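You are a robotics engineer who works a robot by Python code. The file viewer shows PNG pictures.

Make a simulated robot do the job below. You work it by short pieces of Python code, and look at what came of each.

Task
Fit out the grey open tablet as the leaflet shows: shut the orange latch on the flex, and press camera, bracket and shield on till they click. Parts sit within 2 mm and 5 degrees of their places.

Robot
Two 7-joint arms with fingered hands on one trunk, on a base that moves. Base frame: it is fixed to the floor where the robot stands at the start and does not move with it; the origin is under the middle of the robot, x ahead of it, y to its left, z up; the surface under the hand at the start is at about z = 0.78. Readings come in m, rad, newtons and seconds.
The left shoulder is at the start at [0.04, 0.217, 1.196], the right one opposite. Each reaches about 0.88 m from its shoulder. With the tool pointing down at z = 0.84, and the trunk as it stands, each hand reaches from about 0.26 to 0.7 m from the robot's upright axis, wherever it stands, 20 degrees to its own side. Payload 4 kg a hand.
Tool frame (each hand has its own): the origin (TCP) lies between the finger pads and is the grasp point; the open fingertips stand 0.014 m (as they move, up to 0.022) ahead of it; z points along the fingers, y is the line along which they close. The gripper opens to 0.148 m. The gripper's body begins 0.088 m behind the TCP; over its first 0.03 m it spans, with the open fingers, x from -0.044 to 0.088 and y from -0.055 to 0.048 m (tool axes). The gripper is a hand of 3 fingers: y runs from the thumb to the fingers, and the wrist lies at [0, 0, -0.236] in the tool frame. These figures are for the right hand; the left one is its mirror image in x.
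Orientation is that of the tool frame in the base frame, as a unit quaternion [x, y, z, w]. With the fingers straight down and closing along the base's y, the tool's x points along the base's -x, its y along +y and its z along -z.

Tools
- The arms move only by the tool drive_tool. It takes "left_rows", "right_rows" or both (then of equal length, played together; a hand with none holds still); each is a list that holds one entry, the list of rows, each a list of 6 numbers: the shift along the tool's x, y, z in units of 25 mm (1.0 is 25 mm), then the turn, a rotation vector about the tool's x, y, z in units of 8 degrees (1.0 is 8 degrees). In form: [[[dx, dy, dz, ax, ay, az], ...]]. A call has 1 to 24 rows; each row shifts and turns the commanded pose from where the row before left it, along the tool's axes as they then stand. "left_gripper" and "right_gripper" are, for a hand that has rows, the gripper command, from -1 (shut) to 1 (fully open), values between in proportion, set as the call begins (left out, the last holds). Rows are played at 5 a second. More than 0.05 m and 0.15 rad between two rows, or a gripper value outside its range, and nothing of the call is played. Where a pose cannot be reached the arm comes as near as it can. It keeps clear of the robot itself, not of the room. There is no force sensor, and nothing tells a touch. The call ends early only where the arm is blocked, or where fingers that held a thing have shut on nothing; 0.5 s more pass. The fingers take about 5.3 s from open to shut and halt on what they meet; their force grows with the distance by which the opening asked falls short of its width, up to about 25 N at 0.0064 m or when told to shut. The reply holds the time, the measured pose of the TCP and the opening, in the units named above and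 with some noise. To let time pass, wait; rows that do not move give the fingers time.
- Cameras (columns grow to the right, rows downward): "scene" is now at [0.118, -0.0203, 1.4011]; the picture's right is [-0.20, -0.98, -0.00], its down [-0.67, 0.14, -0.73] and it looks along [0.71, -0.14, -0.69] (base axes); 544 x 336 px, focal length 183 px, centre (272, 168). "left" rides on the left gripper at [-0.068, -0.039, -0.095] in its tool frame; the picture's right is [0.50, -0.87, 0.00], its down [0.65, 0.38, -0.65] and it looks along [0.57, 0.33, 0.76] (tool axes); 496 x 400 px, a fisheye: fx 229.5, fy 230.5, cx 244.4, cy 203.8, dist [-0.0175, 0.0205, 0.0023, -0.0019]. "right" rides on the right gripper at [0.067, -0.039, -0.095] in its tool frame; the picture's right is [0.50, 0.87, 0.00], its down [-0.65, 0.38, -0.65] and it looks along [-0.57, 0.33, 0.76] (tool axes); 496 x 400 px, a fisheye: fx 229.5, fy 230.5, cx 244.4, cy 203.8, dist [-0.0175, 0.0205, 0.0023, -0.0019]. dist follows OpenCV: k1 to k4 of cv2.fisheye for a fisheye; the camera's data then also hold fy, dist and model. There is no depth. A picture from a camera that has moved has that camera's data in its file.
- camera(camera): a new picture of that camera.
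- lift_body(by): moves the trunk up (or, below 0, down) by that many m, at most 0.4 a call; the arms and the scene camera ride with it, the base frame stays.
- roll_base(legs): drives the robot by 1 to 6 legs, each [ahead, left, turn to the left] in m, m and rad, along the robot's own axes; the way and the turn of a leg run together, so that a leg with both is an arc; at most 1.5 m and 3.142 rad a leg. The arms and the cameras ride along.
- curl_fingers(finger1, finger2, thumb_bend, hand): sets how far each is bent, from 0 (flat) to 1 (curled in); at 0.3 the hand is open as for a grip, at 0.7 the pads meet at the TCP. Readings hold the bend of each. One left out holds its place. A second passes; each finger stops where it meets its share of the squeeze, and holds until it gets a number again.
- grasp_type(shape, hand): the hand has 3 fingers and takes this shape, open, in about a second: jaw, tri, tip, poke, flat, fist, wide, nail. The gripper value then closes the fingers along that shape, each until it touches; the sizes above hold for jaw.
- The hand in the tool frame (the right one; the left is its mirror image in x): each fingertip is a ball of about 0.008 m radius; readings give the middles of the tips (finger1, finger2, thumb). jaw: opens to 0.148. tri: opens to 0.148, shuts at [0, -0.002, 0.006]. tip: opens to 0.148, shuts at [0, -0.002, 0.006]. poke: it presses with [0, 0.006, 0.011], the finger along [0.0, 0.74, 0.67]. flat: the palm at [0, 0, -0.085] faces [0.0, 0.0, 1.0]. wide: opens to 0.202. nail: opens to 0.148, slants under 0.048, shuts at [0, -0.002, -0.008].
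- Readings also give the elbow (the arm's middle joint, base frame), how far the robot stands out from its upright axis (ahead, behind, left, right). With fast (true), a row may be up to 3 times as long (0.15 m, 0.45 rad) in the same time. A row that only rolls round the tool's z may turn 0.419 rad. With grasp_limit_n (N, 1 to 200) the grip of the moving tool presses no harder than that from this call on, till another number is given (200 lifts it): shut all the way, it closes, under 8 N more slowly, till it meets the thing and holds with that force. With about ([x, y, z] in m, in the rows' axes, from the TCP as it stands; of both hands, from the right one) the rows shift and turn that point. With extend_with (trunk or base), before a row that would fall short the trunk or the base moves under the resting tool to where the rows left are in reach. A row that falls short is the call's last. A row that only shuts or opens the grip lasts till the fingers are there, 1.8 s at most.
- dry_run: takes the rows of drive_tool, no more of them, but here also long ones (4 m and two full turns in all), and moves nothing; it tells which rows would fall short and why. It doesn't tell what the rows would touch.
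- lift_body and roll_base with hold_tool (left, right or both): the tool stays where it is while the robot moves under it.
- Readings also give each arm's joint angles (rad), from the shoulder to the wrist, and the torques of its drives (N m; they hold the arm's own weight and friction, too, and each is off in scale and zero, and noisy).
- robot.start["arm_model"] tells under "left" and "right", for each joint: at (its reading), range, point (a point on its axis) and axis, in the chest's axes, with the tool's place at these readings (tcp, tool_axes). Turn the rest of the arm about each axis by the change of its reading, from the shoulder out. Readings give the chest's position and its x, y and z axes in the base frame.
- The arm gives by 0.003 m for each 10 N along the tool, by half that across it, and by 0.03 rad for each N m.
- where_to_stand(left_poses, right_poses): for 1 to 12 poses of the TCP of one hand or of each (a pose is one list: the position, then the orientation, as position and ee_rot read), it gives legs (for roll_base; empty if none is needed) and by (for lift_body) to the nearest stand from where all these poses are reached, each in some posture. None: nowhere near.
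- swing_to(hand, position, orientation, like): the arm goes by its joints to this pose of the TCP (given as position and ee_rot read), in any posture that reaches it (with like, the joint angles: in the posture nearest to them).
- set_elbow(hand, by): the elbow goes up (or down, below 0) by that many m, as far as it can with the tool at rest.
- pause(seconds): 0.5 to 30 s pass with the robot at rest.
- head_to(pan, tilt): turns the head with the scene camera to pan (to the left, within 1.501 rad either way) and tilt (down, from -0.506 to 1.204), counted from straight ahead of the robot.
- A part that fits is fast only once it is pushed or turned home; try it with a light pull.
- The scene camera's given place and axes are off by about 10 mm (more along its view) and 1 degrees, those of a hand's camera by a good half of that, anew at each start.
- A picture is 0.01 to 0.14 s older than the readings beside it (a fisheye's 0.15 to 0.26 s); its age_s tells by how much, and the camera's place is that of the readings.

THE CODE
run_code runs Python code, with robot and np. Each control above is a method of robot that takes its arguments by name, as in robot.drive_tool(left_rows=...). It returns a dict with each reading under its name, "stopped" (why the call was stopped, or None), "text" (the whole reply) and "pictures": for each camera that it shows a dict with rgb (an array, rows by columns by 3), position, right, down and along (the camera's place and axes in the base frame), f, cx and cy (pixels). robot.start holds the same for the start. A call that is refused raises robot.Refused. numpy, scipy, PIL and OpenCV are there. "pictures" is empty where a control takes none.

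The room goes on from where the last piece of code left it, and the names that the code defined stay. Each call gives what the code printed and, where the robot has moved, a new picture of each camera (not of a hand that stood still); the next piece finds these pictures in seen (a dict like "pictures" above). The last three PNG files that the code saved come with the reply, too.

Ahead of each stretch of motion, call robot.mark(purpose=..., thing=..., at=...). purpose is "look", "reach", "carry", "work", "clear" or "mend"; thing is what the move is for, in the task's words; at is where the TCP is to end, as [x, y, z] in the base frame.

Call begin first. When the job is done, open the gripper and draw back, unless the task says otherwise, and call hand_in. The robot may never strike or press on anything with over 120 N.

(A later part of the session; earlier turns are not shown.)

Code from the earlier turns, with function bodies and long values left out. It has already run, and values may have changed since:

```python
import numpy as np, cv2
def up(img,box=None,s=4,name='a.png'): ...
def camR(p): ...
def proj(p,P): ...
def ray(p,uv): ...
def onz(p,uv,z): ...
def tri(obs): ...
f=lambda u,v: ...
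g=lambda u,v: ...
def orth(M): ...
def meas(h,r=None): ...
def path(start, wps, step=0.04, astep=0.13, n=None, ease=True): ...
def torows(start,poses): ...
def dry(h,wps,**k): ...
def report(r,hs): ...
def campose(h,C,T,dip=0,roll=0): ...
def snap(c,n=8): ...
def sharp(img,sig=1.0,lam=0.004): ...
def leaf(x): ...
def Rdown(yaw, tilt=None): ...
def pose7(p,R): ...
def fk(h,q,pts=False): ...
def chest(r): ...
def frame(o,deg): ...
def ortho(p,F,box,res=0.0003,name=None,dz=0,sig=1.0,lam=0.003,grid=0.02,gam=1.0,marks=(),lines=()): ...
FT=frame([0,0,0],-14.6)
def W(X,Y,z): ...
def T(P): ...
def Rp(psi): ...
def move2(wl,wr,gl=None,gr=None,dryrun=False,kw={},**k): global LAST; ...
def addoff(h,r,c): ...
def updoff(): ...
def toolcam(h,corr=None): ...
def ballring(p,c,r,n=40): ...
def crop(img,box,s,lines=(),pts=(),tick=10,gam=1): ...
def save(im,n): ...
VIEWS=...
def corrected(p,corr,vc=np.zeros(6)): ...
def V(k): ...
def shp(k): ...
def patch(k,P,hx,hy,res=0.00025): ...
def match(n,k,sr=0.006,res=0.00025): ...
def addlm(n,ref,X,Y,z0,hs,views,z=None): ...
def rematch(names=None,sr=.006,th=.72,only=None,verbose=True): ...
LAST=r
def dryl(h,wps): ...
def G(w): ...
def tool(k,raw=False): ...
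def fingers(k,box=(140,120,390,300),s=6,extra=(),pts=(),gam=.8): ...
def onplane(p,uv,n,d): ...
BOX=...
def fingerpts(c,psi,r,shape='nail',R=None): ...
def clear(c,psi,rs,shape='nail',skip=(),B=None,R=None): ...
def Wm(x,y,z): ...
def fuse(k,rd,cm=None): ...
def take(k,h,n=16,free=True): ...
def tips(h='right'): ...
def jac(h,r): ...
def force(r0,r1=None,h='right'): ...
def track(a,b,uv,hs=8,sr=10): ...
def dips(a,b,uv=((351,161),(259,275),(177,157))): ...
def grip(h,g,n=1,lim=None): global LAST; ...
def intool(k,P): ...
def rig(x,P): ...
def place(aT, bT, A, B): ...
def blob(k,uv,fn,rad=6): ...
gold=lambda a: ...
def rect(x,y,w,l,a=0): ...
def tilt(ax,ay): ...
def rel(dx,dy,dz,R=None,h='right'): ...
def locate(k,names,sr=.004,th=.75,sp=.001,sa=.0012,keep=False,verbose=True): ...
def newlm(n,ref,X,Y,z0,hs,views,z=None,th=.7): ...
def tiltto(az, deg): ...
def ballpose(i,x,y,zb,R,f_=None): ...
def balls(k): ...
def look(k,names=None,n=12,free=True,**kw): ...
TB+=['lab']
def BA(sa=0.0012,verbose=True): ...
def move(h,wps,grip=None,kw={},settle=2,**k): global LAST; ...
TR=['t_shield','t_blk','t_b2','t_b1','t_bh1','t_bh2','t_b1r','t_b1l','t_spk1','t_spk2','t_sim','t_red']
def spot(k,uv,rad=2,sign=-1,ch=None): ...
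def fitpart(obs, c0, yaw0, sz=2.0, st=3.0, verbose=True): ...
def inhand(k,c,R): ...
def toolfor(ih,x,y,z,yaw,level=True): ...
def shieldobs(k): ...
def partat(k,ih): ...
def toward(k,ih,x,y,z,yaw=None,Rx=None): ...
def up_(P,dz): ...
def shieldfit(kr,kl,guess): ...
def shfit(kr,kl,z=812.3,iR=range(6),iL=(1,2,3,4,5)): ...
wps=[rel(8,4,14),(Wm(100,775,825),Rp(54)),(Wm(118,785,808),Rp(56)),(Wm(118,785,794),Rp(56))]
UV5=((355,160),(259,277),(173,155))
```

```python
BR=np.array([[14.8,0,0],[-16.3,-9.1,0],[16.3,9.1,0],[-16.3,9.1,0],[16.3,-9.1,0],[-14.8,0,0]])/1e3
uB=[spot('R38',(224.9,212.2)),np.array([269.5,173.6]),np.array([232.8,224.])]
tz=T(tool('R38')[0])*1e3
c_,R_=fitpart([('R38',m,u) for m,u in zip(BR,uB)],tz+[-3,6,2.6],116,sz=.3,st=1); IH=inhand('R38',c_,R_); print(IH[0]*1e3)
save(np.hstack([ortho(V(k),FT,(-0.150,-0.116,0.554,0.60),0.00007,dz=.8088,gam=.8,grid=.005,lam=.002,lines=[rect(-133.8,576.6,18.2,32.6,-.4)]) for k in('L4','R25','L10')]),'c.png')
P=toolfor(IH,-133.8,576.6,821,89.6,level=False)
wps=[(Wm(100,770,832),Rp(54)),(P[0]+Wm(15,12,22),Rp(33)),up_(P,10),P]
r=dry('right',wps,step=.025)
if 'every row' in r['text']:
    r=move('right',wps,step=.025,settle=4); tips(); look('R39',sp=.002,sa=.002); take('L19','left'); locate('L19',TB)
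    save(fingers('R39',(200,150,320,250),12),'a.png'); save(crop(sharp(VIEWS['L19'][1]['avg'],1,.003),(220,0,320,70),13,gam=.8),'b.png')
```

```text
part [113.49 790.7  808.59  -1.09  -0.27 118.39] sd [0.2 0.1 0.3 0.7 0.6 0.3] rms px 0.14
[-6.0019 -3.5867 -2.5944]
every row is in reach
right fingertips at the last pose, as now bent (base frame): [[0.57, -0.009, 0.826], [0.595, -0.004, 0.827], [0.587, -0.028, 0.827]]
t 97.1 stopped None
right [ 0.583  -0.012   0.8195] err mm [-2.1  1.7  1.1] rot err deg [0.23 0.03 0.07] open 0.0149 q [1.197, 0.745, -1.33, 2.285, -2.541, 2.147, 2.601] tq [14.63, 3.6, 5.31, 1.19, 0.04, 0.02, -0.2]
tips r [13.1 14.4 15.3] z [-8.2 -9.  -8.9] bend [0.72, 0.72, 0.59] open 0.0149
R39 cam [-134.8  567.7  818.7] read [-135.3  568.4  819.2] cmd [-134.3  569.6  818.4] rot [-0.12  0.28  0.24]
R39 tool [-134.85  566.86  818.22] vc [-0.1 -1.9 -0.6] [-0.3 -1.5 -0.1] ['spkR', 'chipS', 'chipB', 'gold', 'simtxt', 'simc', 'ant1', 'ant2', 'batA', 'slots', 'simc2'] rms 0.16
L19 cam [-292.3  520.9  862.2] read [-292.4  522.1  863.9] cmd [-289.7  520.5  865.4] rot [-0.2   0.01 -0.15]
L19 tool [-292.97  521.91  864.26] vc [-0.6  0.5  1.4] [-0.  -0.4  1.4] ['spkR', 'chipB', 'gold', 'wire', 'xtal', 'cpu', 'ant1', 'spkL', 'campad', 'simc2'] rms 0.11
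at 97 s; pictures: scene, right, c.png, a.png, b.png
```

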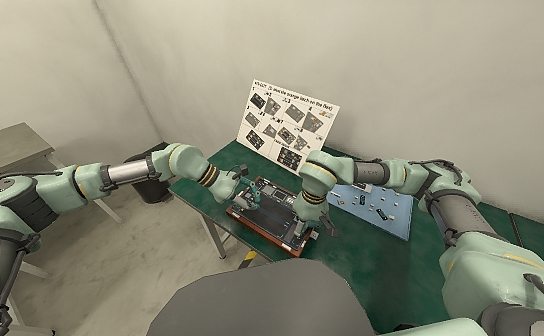

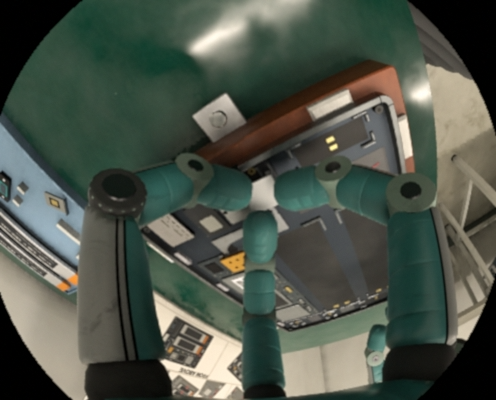

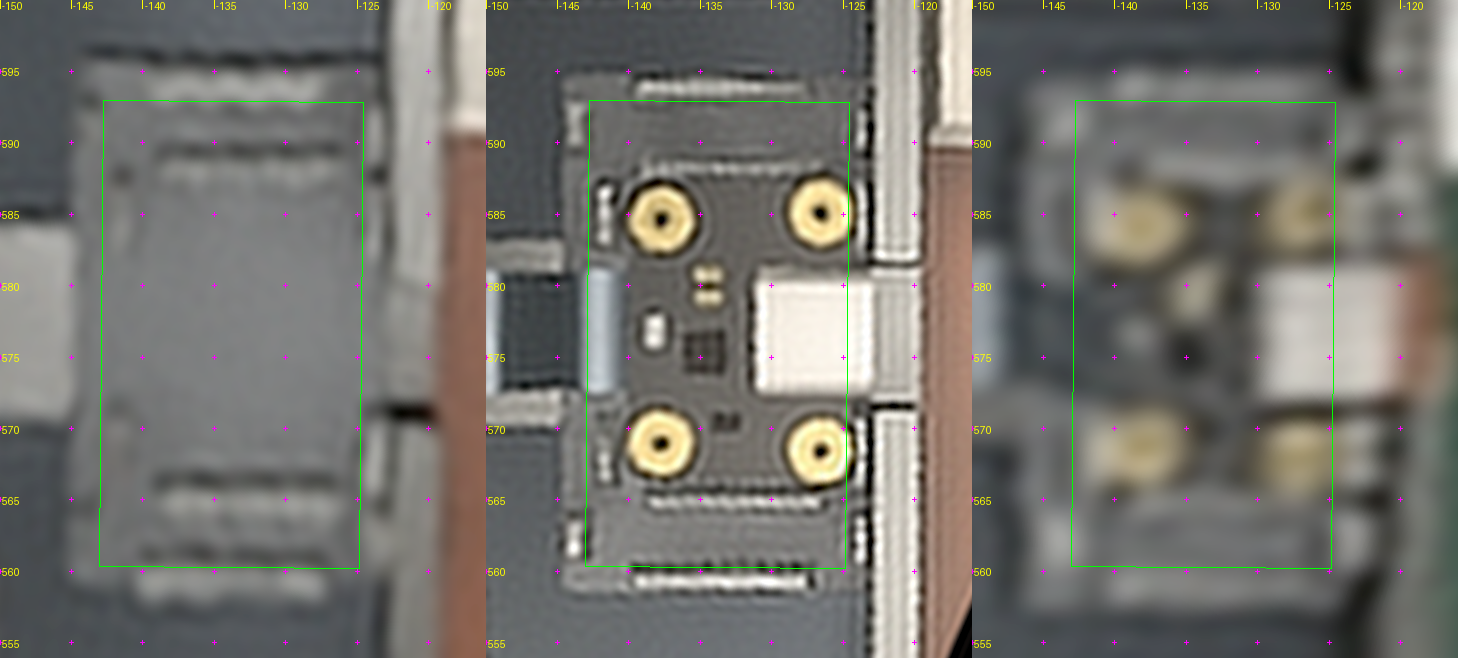

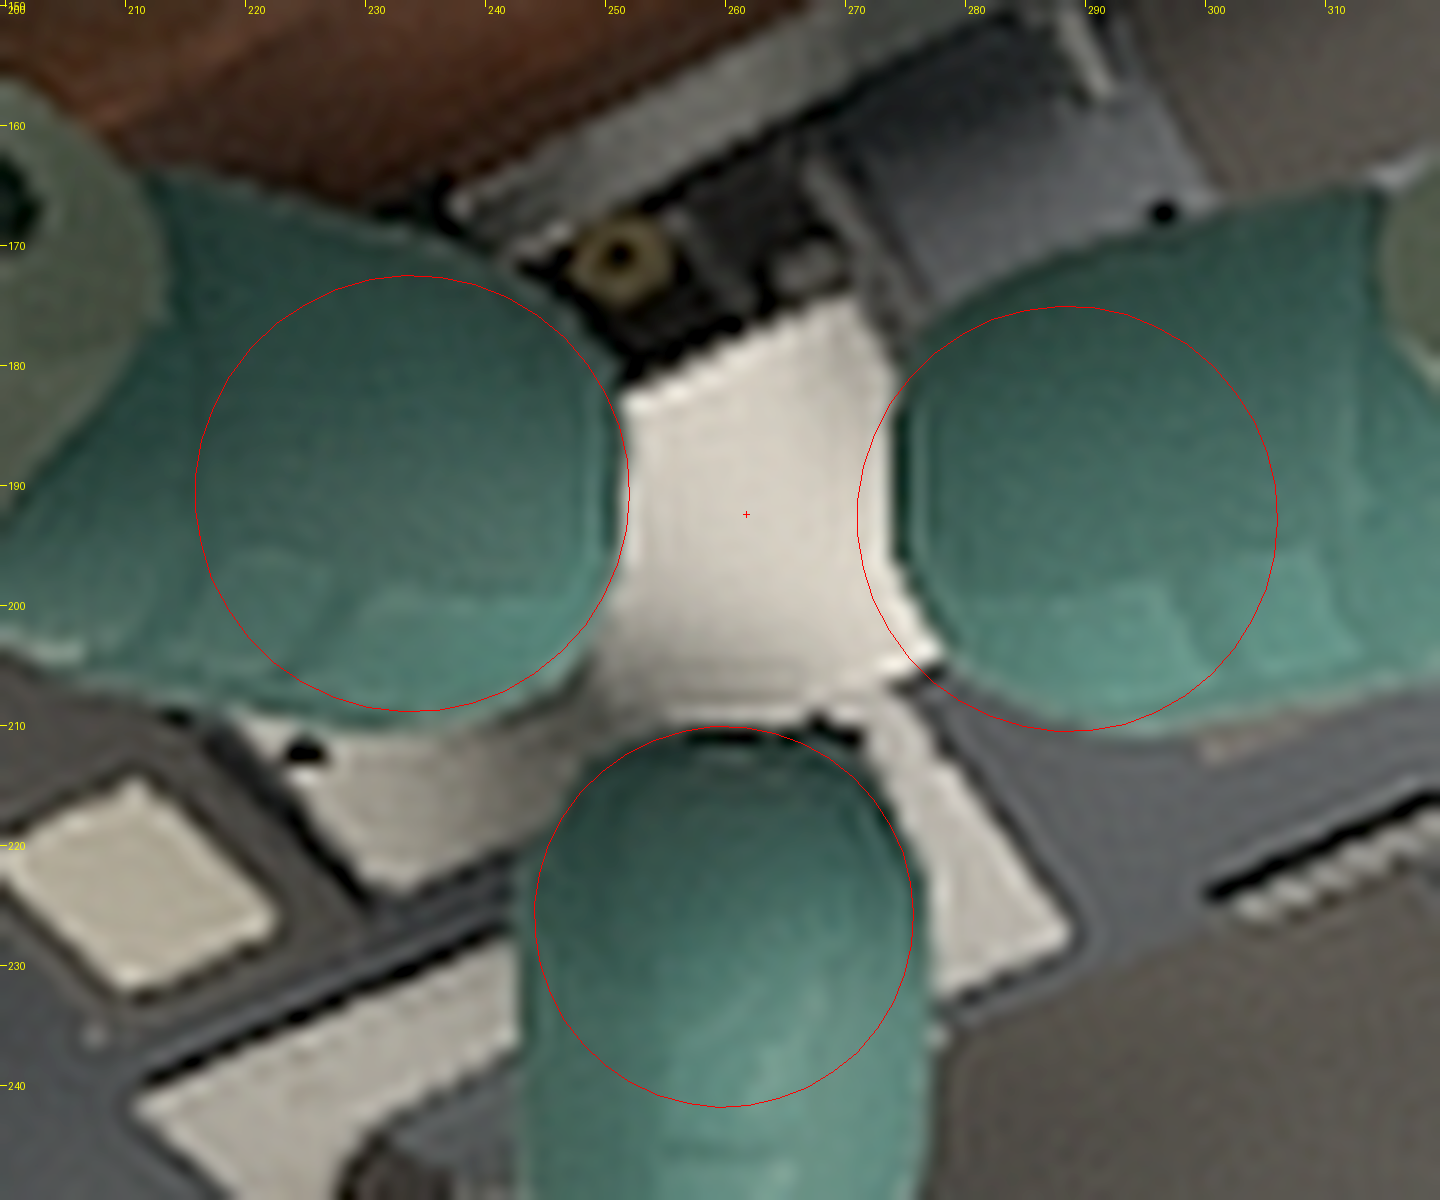

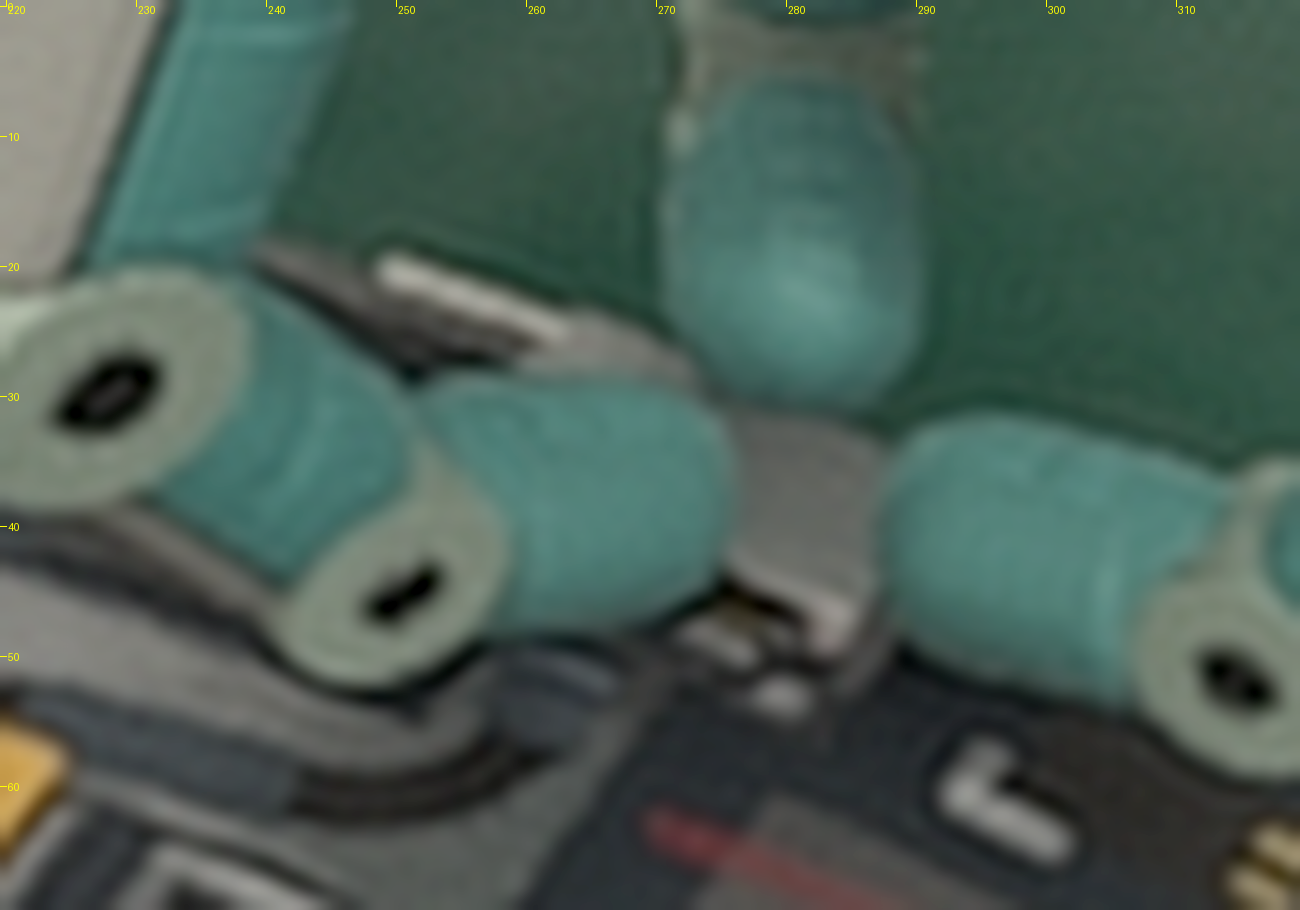

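```python
def outline(k,c,R,w,l,hgt=0):
    q=np.array([[1,1],[-1,1],[-1,-1],[1,-1],[1,1]])*[w/2e3,l/2e3]; q=np.vstack([np.linspace(q[i],q[i+1],8) for i in range(4)])
    return [proj(V(k),c+np.c_[q,np.full(len(q),-z/1e3)]@R.T) for z in ([0,hgt] if hgt else [0])]
def view(k,c,R,w,l,hgt=0,half=(40,30),s=9,gam=.8):
    u=proj(V(k),c).round().astype(int); x0=int(np.clip(u[0]-half[0],0,496-2*half[0])); y0=int(np.clip(u[1]-half[1],0,400-2*half[1]))
    return crop(sharp(VIEWS[k][1]['avg'],1,.003),(x0,y0,x0+2*half[0],y0+2*half[1]),s,outline(k,c,R,w,l,hgt),gam=gam)
def held(k,ih): t,R=tool(k); return t+R@ih[0],R@ih[1]
partat('R39',IH); c0,R0=held('R39',IH)
c_,R_=fitpart([('R39',m,u) for m,u in zip(BR,uB)]+[('L19',BR[4],np.array([263.2,22.8])),('L19',BR[3],np.array([284.3,46.8]))],T(c0)*1e3,90,sz=2,st=3)
save(np.vstack([np.hstack([view(k,c,R,32.6,18.2,0) for k in('R39','L19')]) for c,R in((c0,R0),(c_,R_))]),'a.png')
```

```text
part at [-134.42  573.84  820.81] yaw 89.84 tilt [-1.   0.3]
part [-134.71  574.1   820.33    0.52   -1.28   89.11] sd [0.1 0.1 0.1 0.3 0.7 0.2] rms px 0.48
at 97 s; pictures: a.png
```

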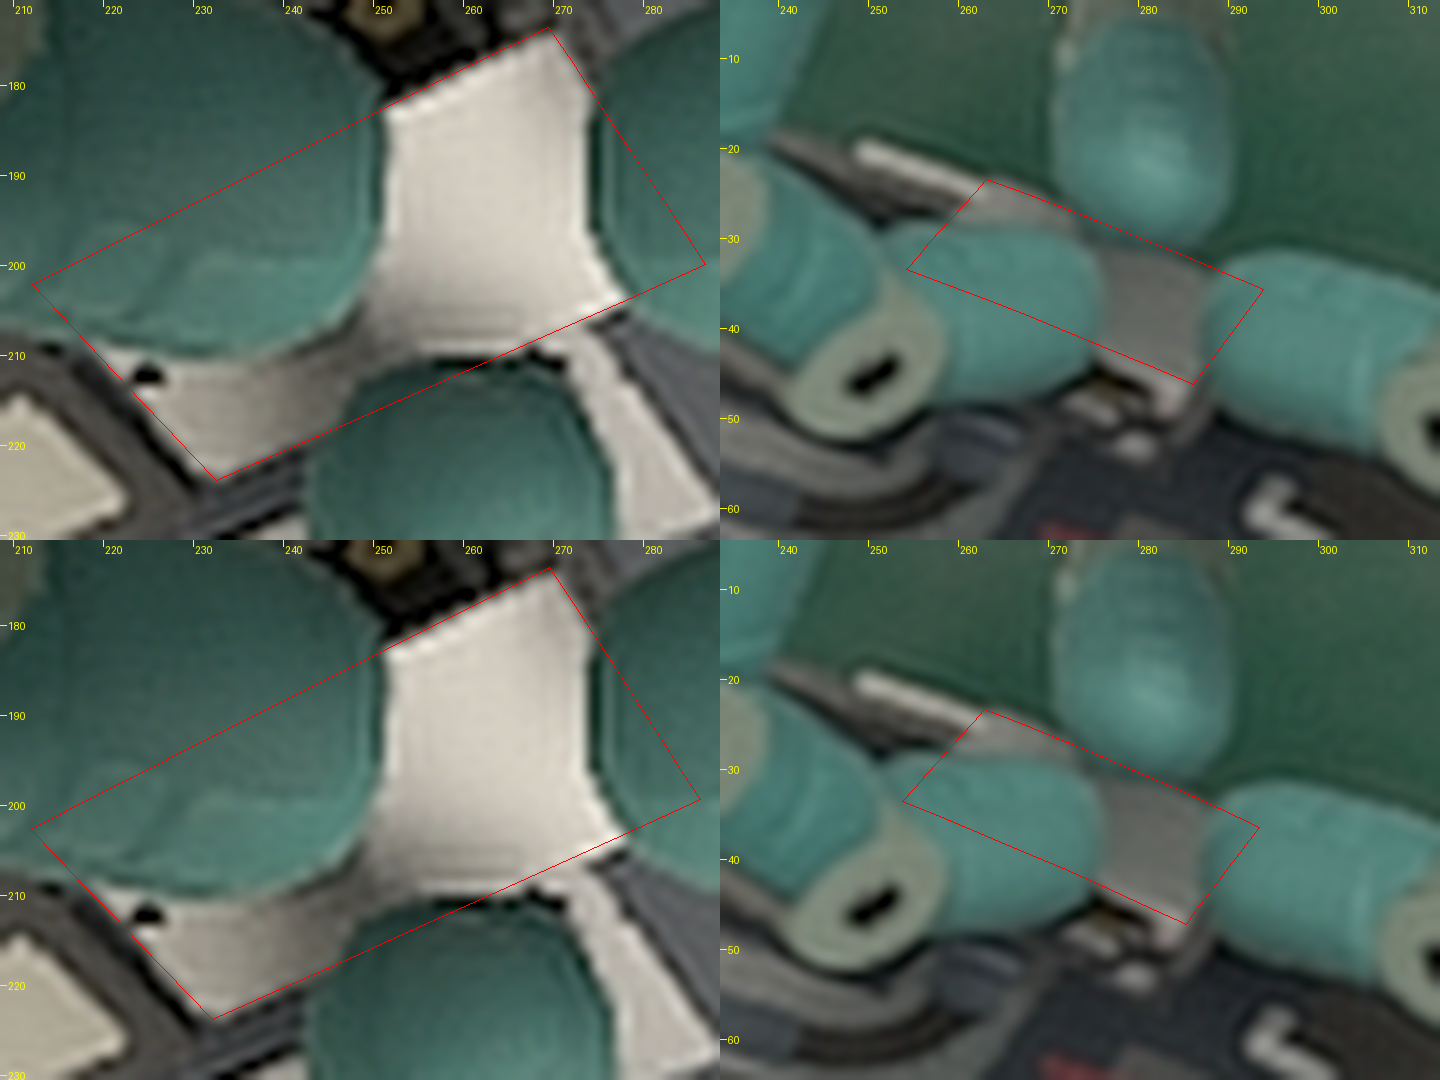

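```python
r=move('right',[rel(.4,1.8,-3),rel(.4,1.8,-5.8)],n=4); look('R40',sp=.002,sa=.002); partat('R40',IH); UV6=((332,166),(260,266),(193,164)); dips('R39','R40',UV6); r0=LAST
```

```text
t 98.4 stopped None
right [ 0.586  -0.0143  0.8136] err mm [-0.7  0.2  1. ] rot err deg [0.23 0.03 0.07] open 0.0149 q [1.185, 0.75, -1.333, 2.276, -2.548, 2.133, 2.594] tq [14.84, 2.72, 5.51, 1.05, -0.15, -0.06, -0.17]
R40 cam [-134.8  570.4  813.8] read [-133.9  571.9  813.3] cmd [-133.9  571.4  812.6] rot [-0.06  0.24  0.09]
R40 tool [-134.53  569.6   812.17] vc [-0.3 -1.5 -1.1] [-0.3 -1.   1.9] ['spkR', 'chipS', 'chipB', 'gold', 'simtxt', 'simc', 'xtal', 'ant2', 'batA', 'slots', 'simc2'] rms 0.13
part at [-134.09  576.58  814.76] yaw 89.8 tilt [-1.   0.2]
f1,f2,thumb px [array([-0.  , -0.05,  0.99]), array([ 0.04, -0.01,  1.  ]), array([-0.17, -0.02,  0.98])]
at 98 s; pictures: scene, right
```

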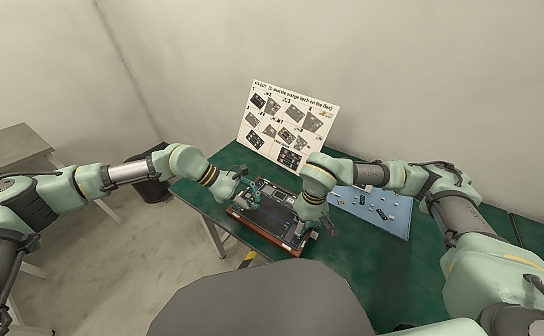

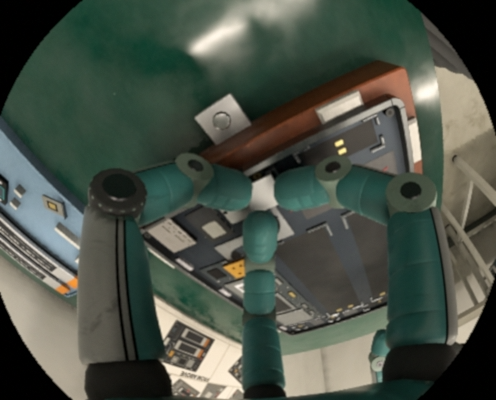

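```python
r=move('right',[rel(.2,0,-1.9)],n=2); force(r0); look('R41',sp=.002,sa=.002,free=False); partat('R41',IH); dips('R40','R41',UV6); print(track('R40','R41',(225,212),3,3),track('R40','R41',(268,177),4,3))
```

```text
t 99.3 stopped None
right [ 0.585  -0.0133  0.8114] err mm [-1.7  1.4  0.7] rot err deg [0.34 0.04 0.07] open 0.0149 q [1.182, 0.749, -1.335, 2.271, -2.55, 2.129, 2.592] tq [14.35, 2.86, 5.27, 0.43, -0.34, -0.37, -0.2]
force on hand [ 1.3 -0.5  2.6] resid [-0.02  0.28  0.08 -0.22  0.08 -0.05 -0.03]
R41 cam [-135.4  571.1  811.5] read [-134.6  570.7  811.1] cmd [-133.7  571.4  810.7] rot [-0.14  0.25  0.21]
R41 tool [-134.82  569.31  810.72] vc [ 0.4 -1.7 -0.7] [ 0.5 -1.2  0.2] ['spkR', 'chipS', 'chipB', 'gold', 'simtxt', 'simc', 'xtal', 'ant2', 'batA', 'slots', 'simc2'] rms 0.14
part at [-134.38  576.29  813.3 ] yaw 89.83 tilt [-1.   0.3]
f1,f2,thumb px [array([-0.23, -0.2 ,  0.96]), array([-0.3 , -0.09,  0.99]), array([-0.48, -0.4 ,  0.98])]
[-0.45 -0.52  0.96] [-0.62 -0.07  0.99]
at 99 s; pictures: scene
```

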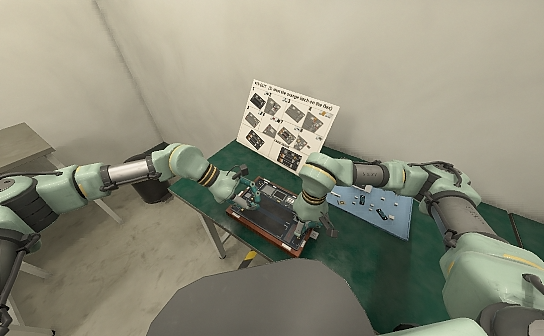

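```python
r=grip('right',G(0.023),1)
robot.mark(purpose="work",thing="bracket",at=Wm(-133.8,576.6,811).tolist())
r=move('right',[rel(0,0,6),rel(.5,7,8)],n=4)
look('R42',sp=.002,sa=.002); take('L20','left'); locate('L20',TB,verbose=False)
save(np.hstack([ortho(V(k),FT,(-0.152,-0.114,0.554,0.60),0.00006,dz=.8123,gam=.9,grid=.005,lam=.002,lines=[rect(-133.8,576.6,18.2,32.6,-.4)]) for k in('R42','L20')]),'a.png')
```

```text
t 100.6 stopped None
right [ 0.585  -0.0131  0.8111] err mm [-1.7  1.6  0.4] rot err deg [ 0.24 -0.09  0.07] open 0.0242 q [1.182, 0.749, -1.337, 2.272, -2.553, 2.131, 2.594] tq [14.09, 2.99, 4.58, 0.96, -0.04, 0.05, -0.18]
tips r [19.8 20.4 19.9] z [-8.2 -7.9 -8.4] bend [0.69, 0.69, 0.57] open 0.0242
t 102.3 stopped None
right [ 0.5934 -0.017   0.8182] err mm [ 0.1 -0.  -0.5] rot err deg [0.34 0.04 0.07] open 0.0231 q [1.197, 0.766, -1.325, 2.264, -2.531, 2.133, 2.567] tq [14.85, 3.53, 5.4, 1.1, -0.05, 0.07, -0.16]
R42 cam [-134.5  577.7  818. ] read [-133.1  579.7  817.9] cmd [-133.2  578.4  818.7] rot [-0.17  0.27  0.24]
R42 tool [-133.74  577.31  817.78] vc [-0.  -1.3 -0.6] [ 0.3 -1.9  0.3] ['spkR', 'chipS', 'chipB', 'gold', 'simtxt', 'simc', 'xtal', 'cpu', 'ant1', 'batA', 'slots', 'simc2'] rms 0.11
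L20 cam [-292.2  520.9  862.2] read [-292.3  522.2  863.9] cmd [-289.7  520.5  865.4] rot [-0.2   0.02 -0.15]
at 102 s; pictures: scene, right, a.png
```

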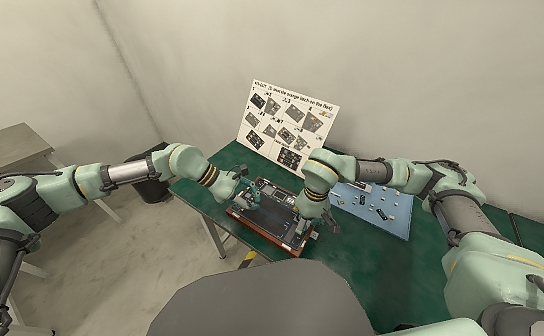

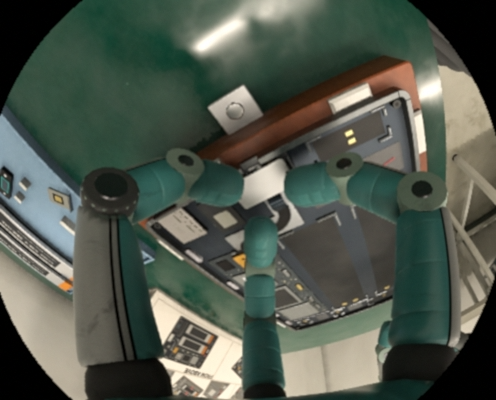

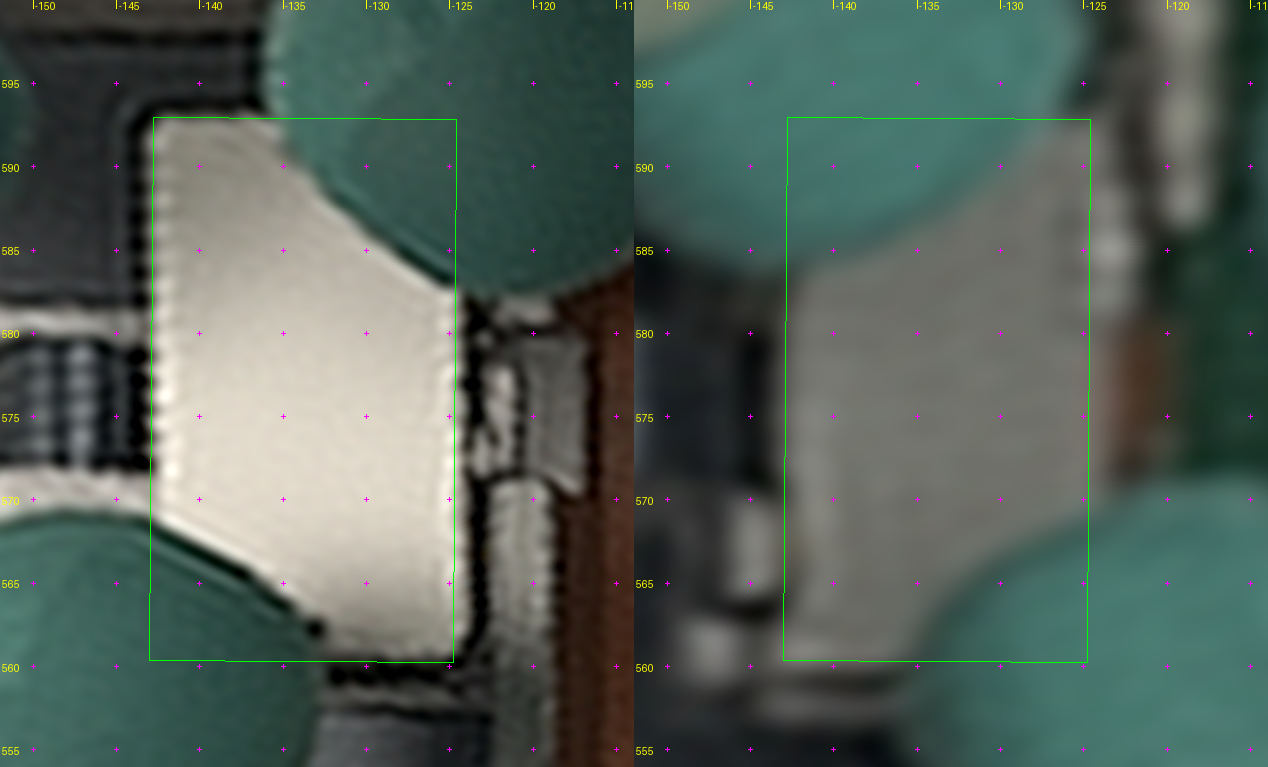

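```python
r=grip('right',G(0.002),1,10); r0=LAST
r=move('right',[rel(0,0,-5),rel(0,0,-17.5)],n=9,settle=1); force(r0); tips()
r=move('right',[rel(0,0,18.5)],n=4,settle=0)
r=grip('right',G(0.031),1)
look('R43',sp=.002,sa=.002); take('L21','left'); locate('L21',TB,verbose=False)
save(np.vstack([np.hstack([ortho(V(k),FT,(-0.152,-0.114,0.554,0.60),0.00006,dz=z,gam=.9,grid=.005,lam=.002,lines=[rect(-133.8,576.6,18.2,32.6,-.4)]) for k in('R43','L21')]) for z in(.8123,.8112)]),'a.png')
```

```text
t 103.8 stopped None
right [ 0.5934 -0.0172  0.8179] err mm [ 0.1 -0.2 -0.8] rot err deg [0.23 0.03 0.07] open 0.0 q [1.197, 0.766, -1.325, 2.264, -2.531, 2.133, 2.567] tq [15.0, 3.53, 5.39, 1.14, -0.03, 0.05, -0.16]
tips r [7.5 8.2 8.5] z [-7.4 -8.1 -7.9] bend [0.74, 0.74, 0.64] open 0.0
t 106.1 stopped None
right [ 0.5894 -0.0148  0.8109] err mm [-3.9  2.2  9.7] rot err deg [0.46 0.05 0.19] open 0.0 q [1.175, 0.766, -1.33, 2.255, -2.546, 2.112, 2.566] tq [7.84, 4.22, 0.3, -2.09, -1.34, -0.69, -0.2]
force on hand [ 3.7 -4.5 25.5] resid [-0.44 -0.08  0.22 -0.06 -0.01  0.03 -0.04]
tips r [6.4 6.8 5.2] z [-9.  -8.8 -8.7] bend [0.75, 0.75, 0.64] open 0.0
t 107.5 stopped None
right [ 0.5896 -0.0172  0.8191] err mm [-3.7 -0.2 -0.6] rot err deg [0.23 0.03 0.19] open 0.0 q [1.197, 0.766, -1.323, 2.272, -2.532, 2.138, 2.573] tq [15.2, 3.16, 5.42, 0.91, -0.01, 0.04, -0.23]
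t 108.6 stopped None
right [ 0.5896 -0.0171  0.819 ] err mm [-3.7 -0.1 -0.7] rot err deg [0.23 0.03 0.19] open 0.0313 q [1.197, 0.766, -1.323, 2.272, -2.532, 2.138, 2.573] tq [14.63, 3.13, 5.34, 0.97, -0.03, 0.05, -0.16]
tips r [24.1 23.7 23.9] z [-7.1 -8.1 -7.1] bend [0.66, 0.66, 0.55] open 0.0313
R43 cam [-132.6  576.3  819.1] read [-132.1  576.1  818.7] cmd [-133.2  578.4  819.7] rot [-0.16  0.16  0.22]
R43 tool [-132.42  575.37  818.69] vc [ 0.3 -1.9 -0.7] [ 0.6 -1.6 -0.4] ['spkR', 'chipS', 'chipB', 'gold', 'simtxt', 'simc', 'xtal', 'ant2', 'batA', 'batB', 'slots', 'simc2'] rms 0.13
L21 cam [-292.2  520.9  862.2] read [-292.7  523.   863.4] cmd [-289.7  520.5  865.4] rot [-0.2   0.01 -0.16]
at 109 s; pictures: scene, right, a.png
```

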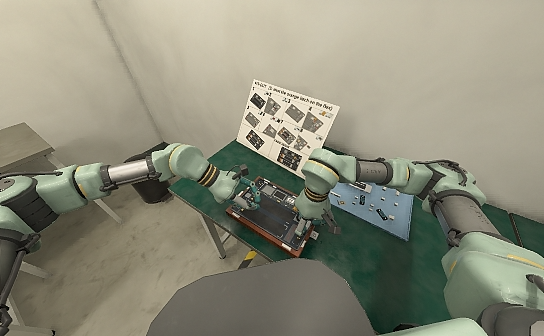

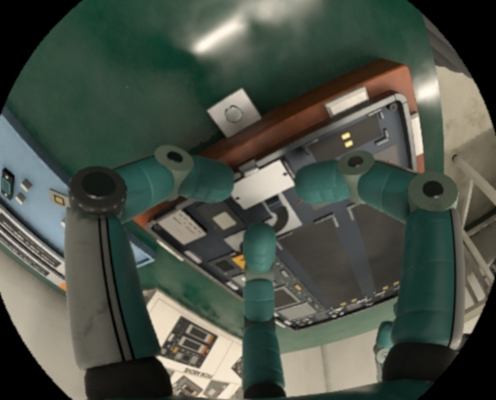

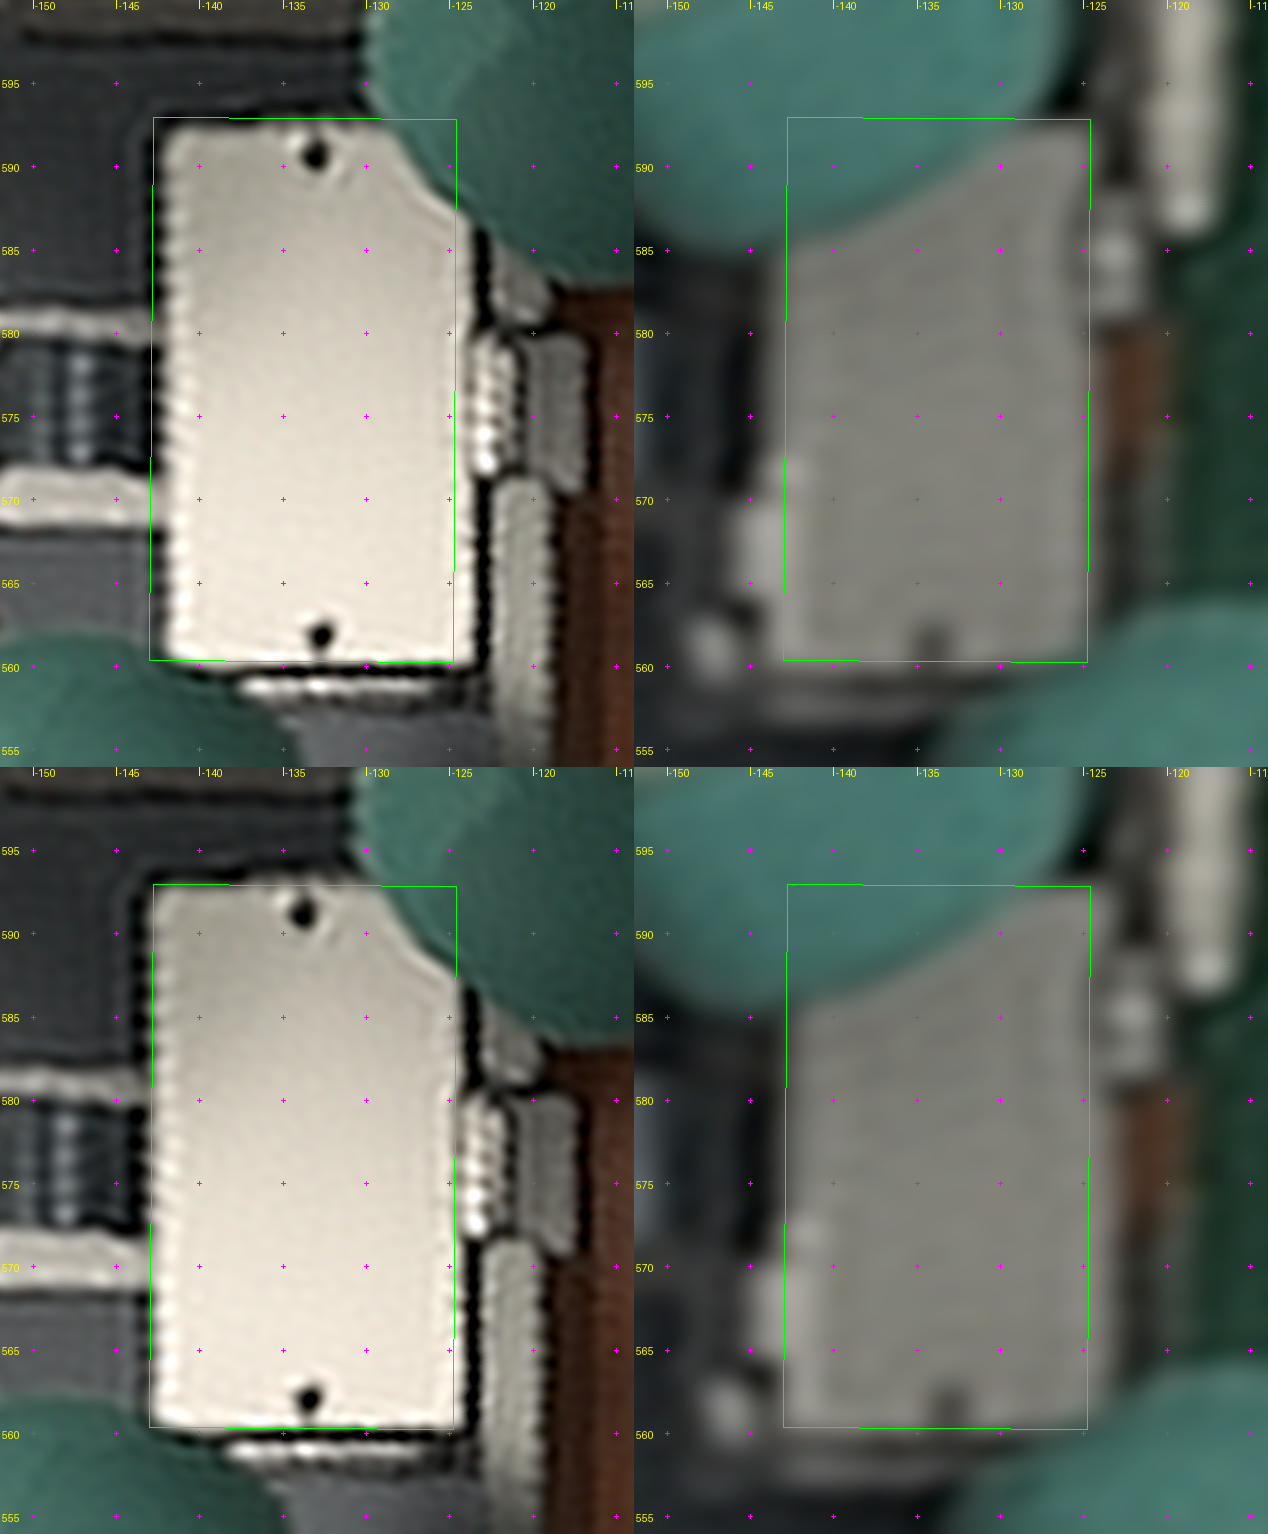

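```python
BOX.pop('bracket'); TR=[n for n in TR if n not in('t_bh1','t_bh2')]
save(np.hstack([ortho(V(k),FT,(-0.152,-0.116,0.495,0.555),0.00007,dz=.808,gam=.8,grid=.005,lam=.002,lines=[rect(-135.3,525,16,42,-.4)]) for k in('R25','R43','R14')]),'a.png')
save(np.vstack([np.hstack([ortho(V(k),FT,(-0.04,0.11,0.735,0.80),0.0002,dz=.7872,gam=.8,grid=.01,lines=[rect(5.8,765.9,41,15,99.4),rect(66.1,768.2,41,15,135)]) for k in ks]) for ks in(('R4','R23'),('R37','R10'),('R5','R3'))]),'b.png')
save(np.hstack([ortho(V(k),FT,(-0.385,-0.33,0.49,0.665),0.00016,dz=.808,gam=.8,grid=.005,lam=.002) for k in('L10','L0','L2','L4')]),'c.png')
```

```text
at 109 s; pictures: a.png, b.png, c.png
```

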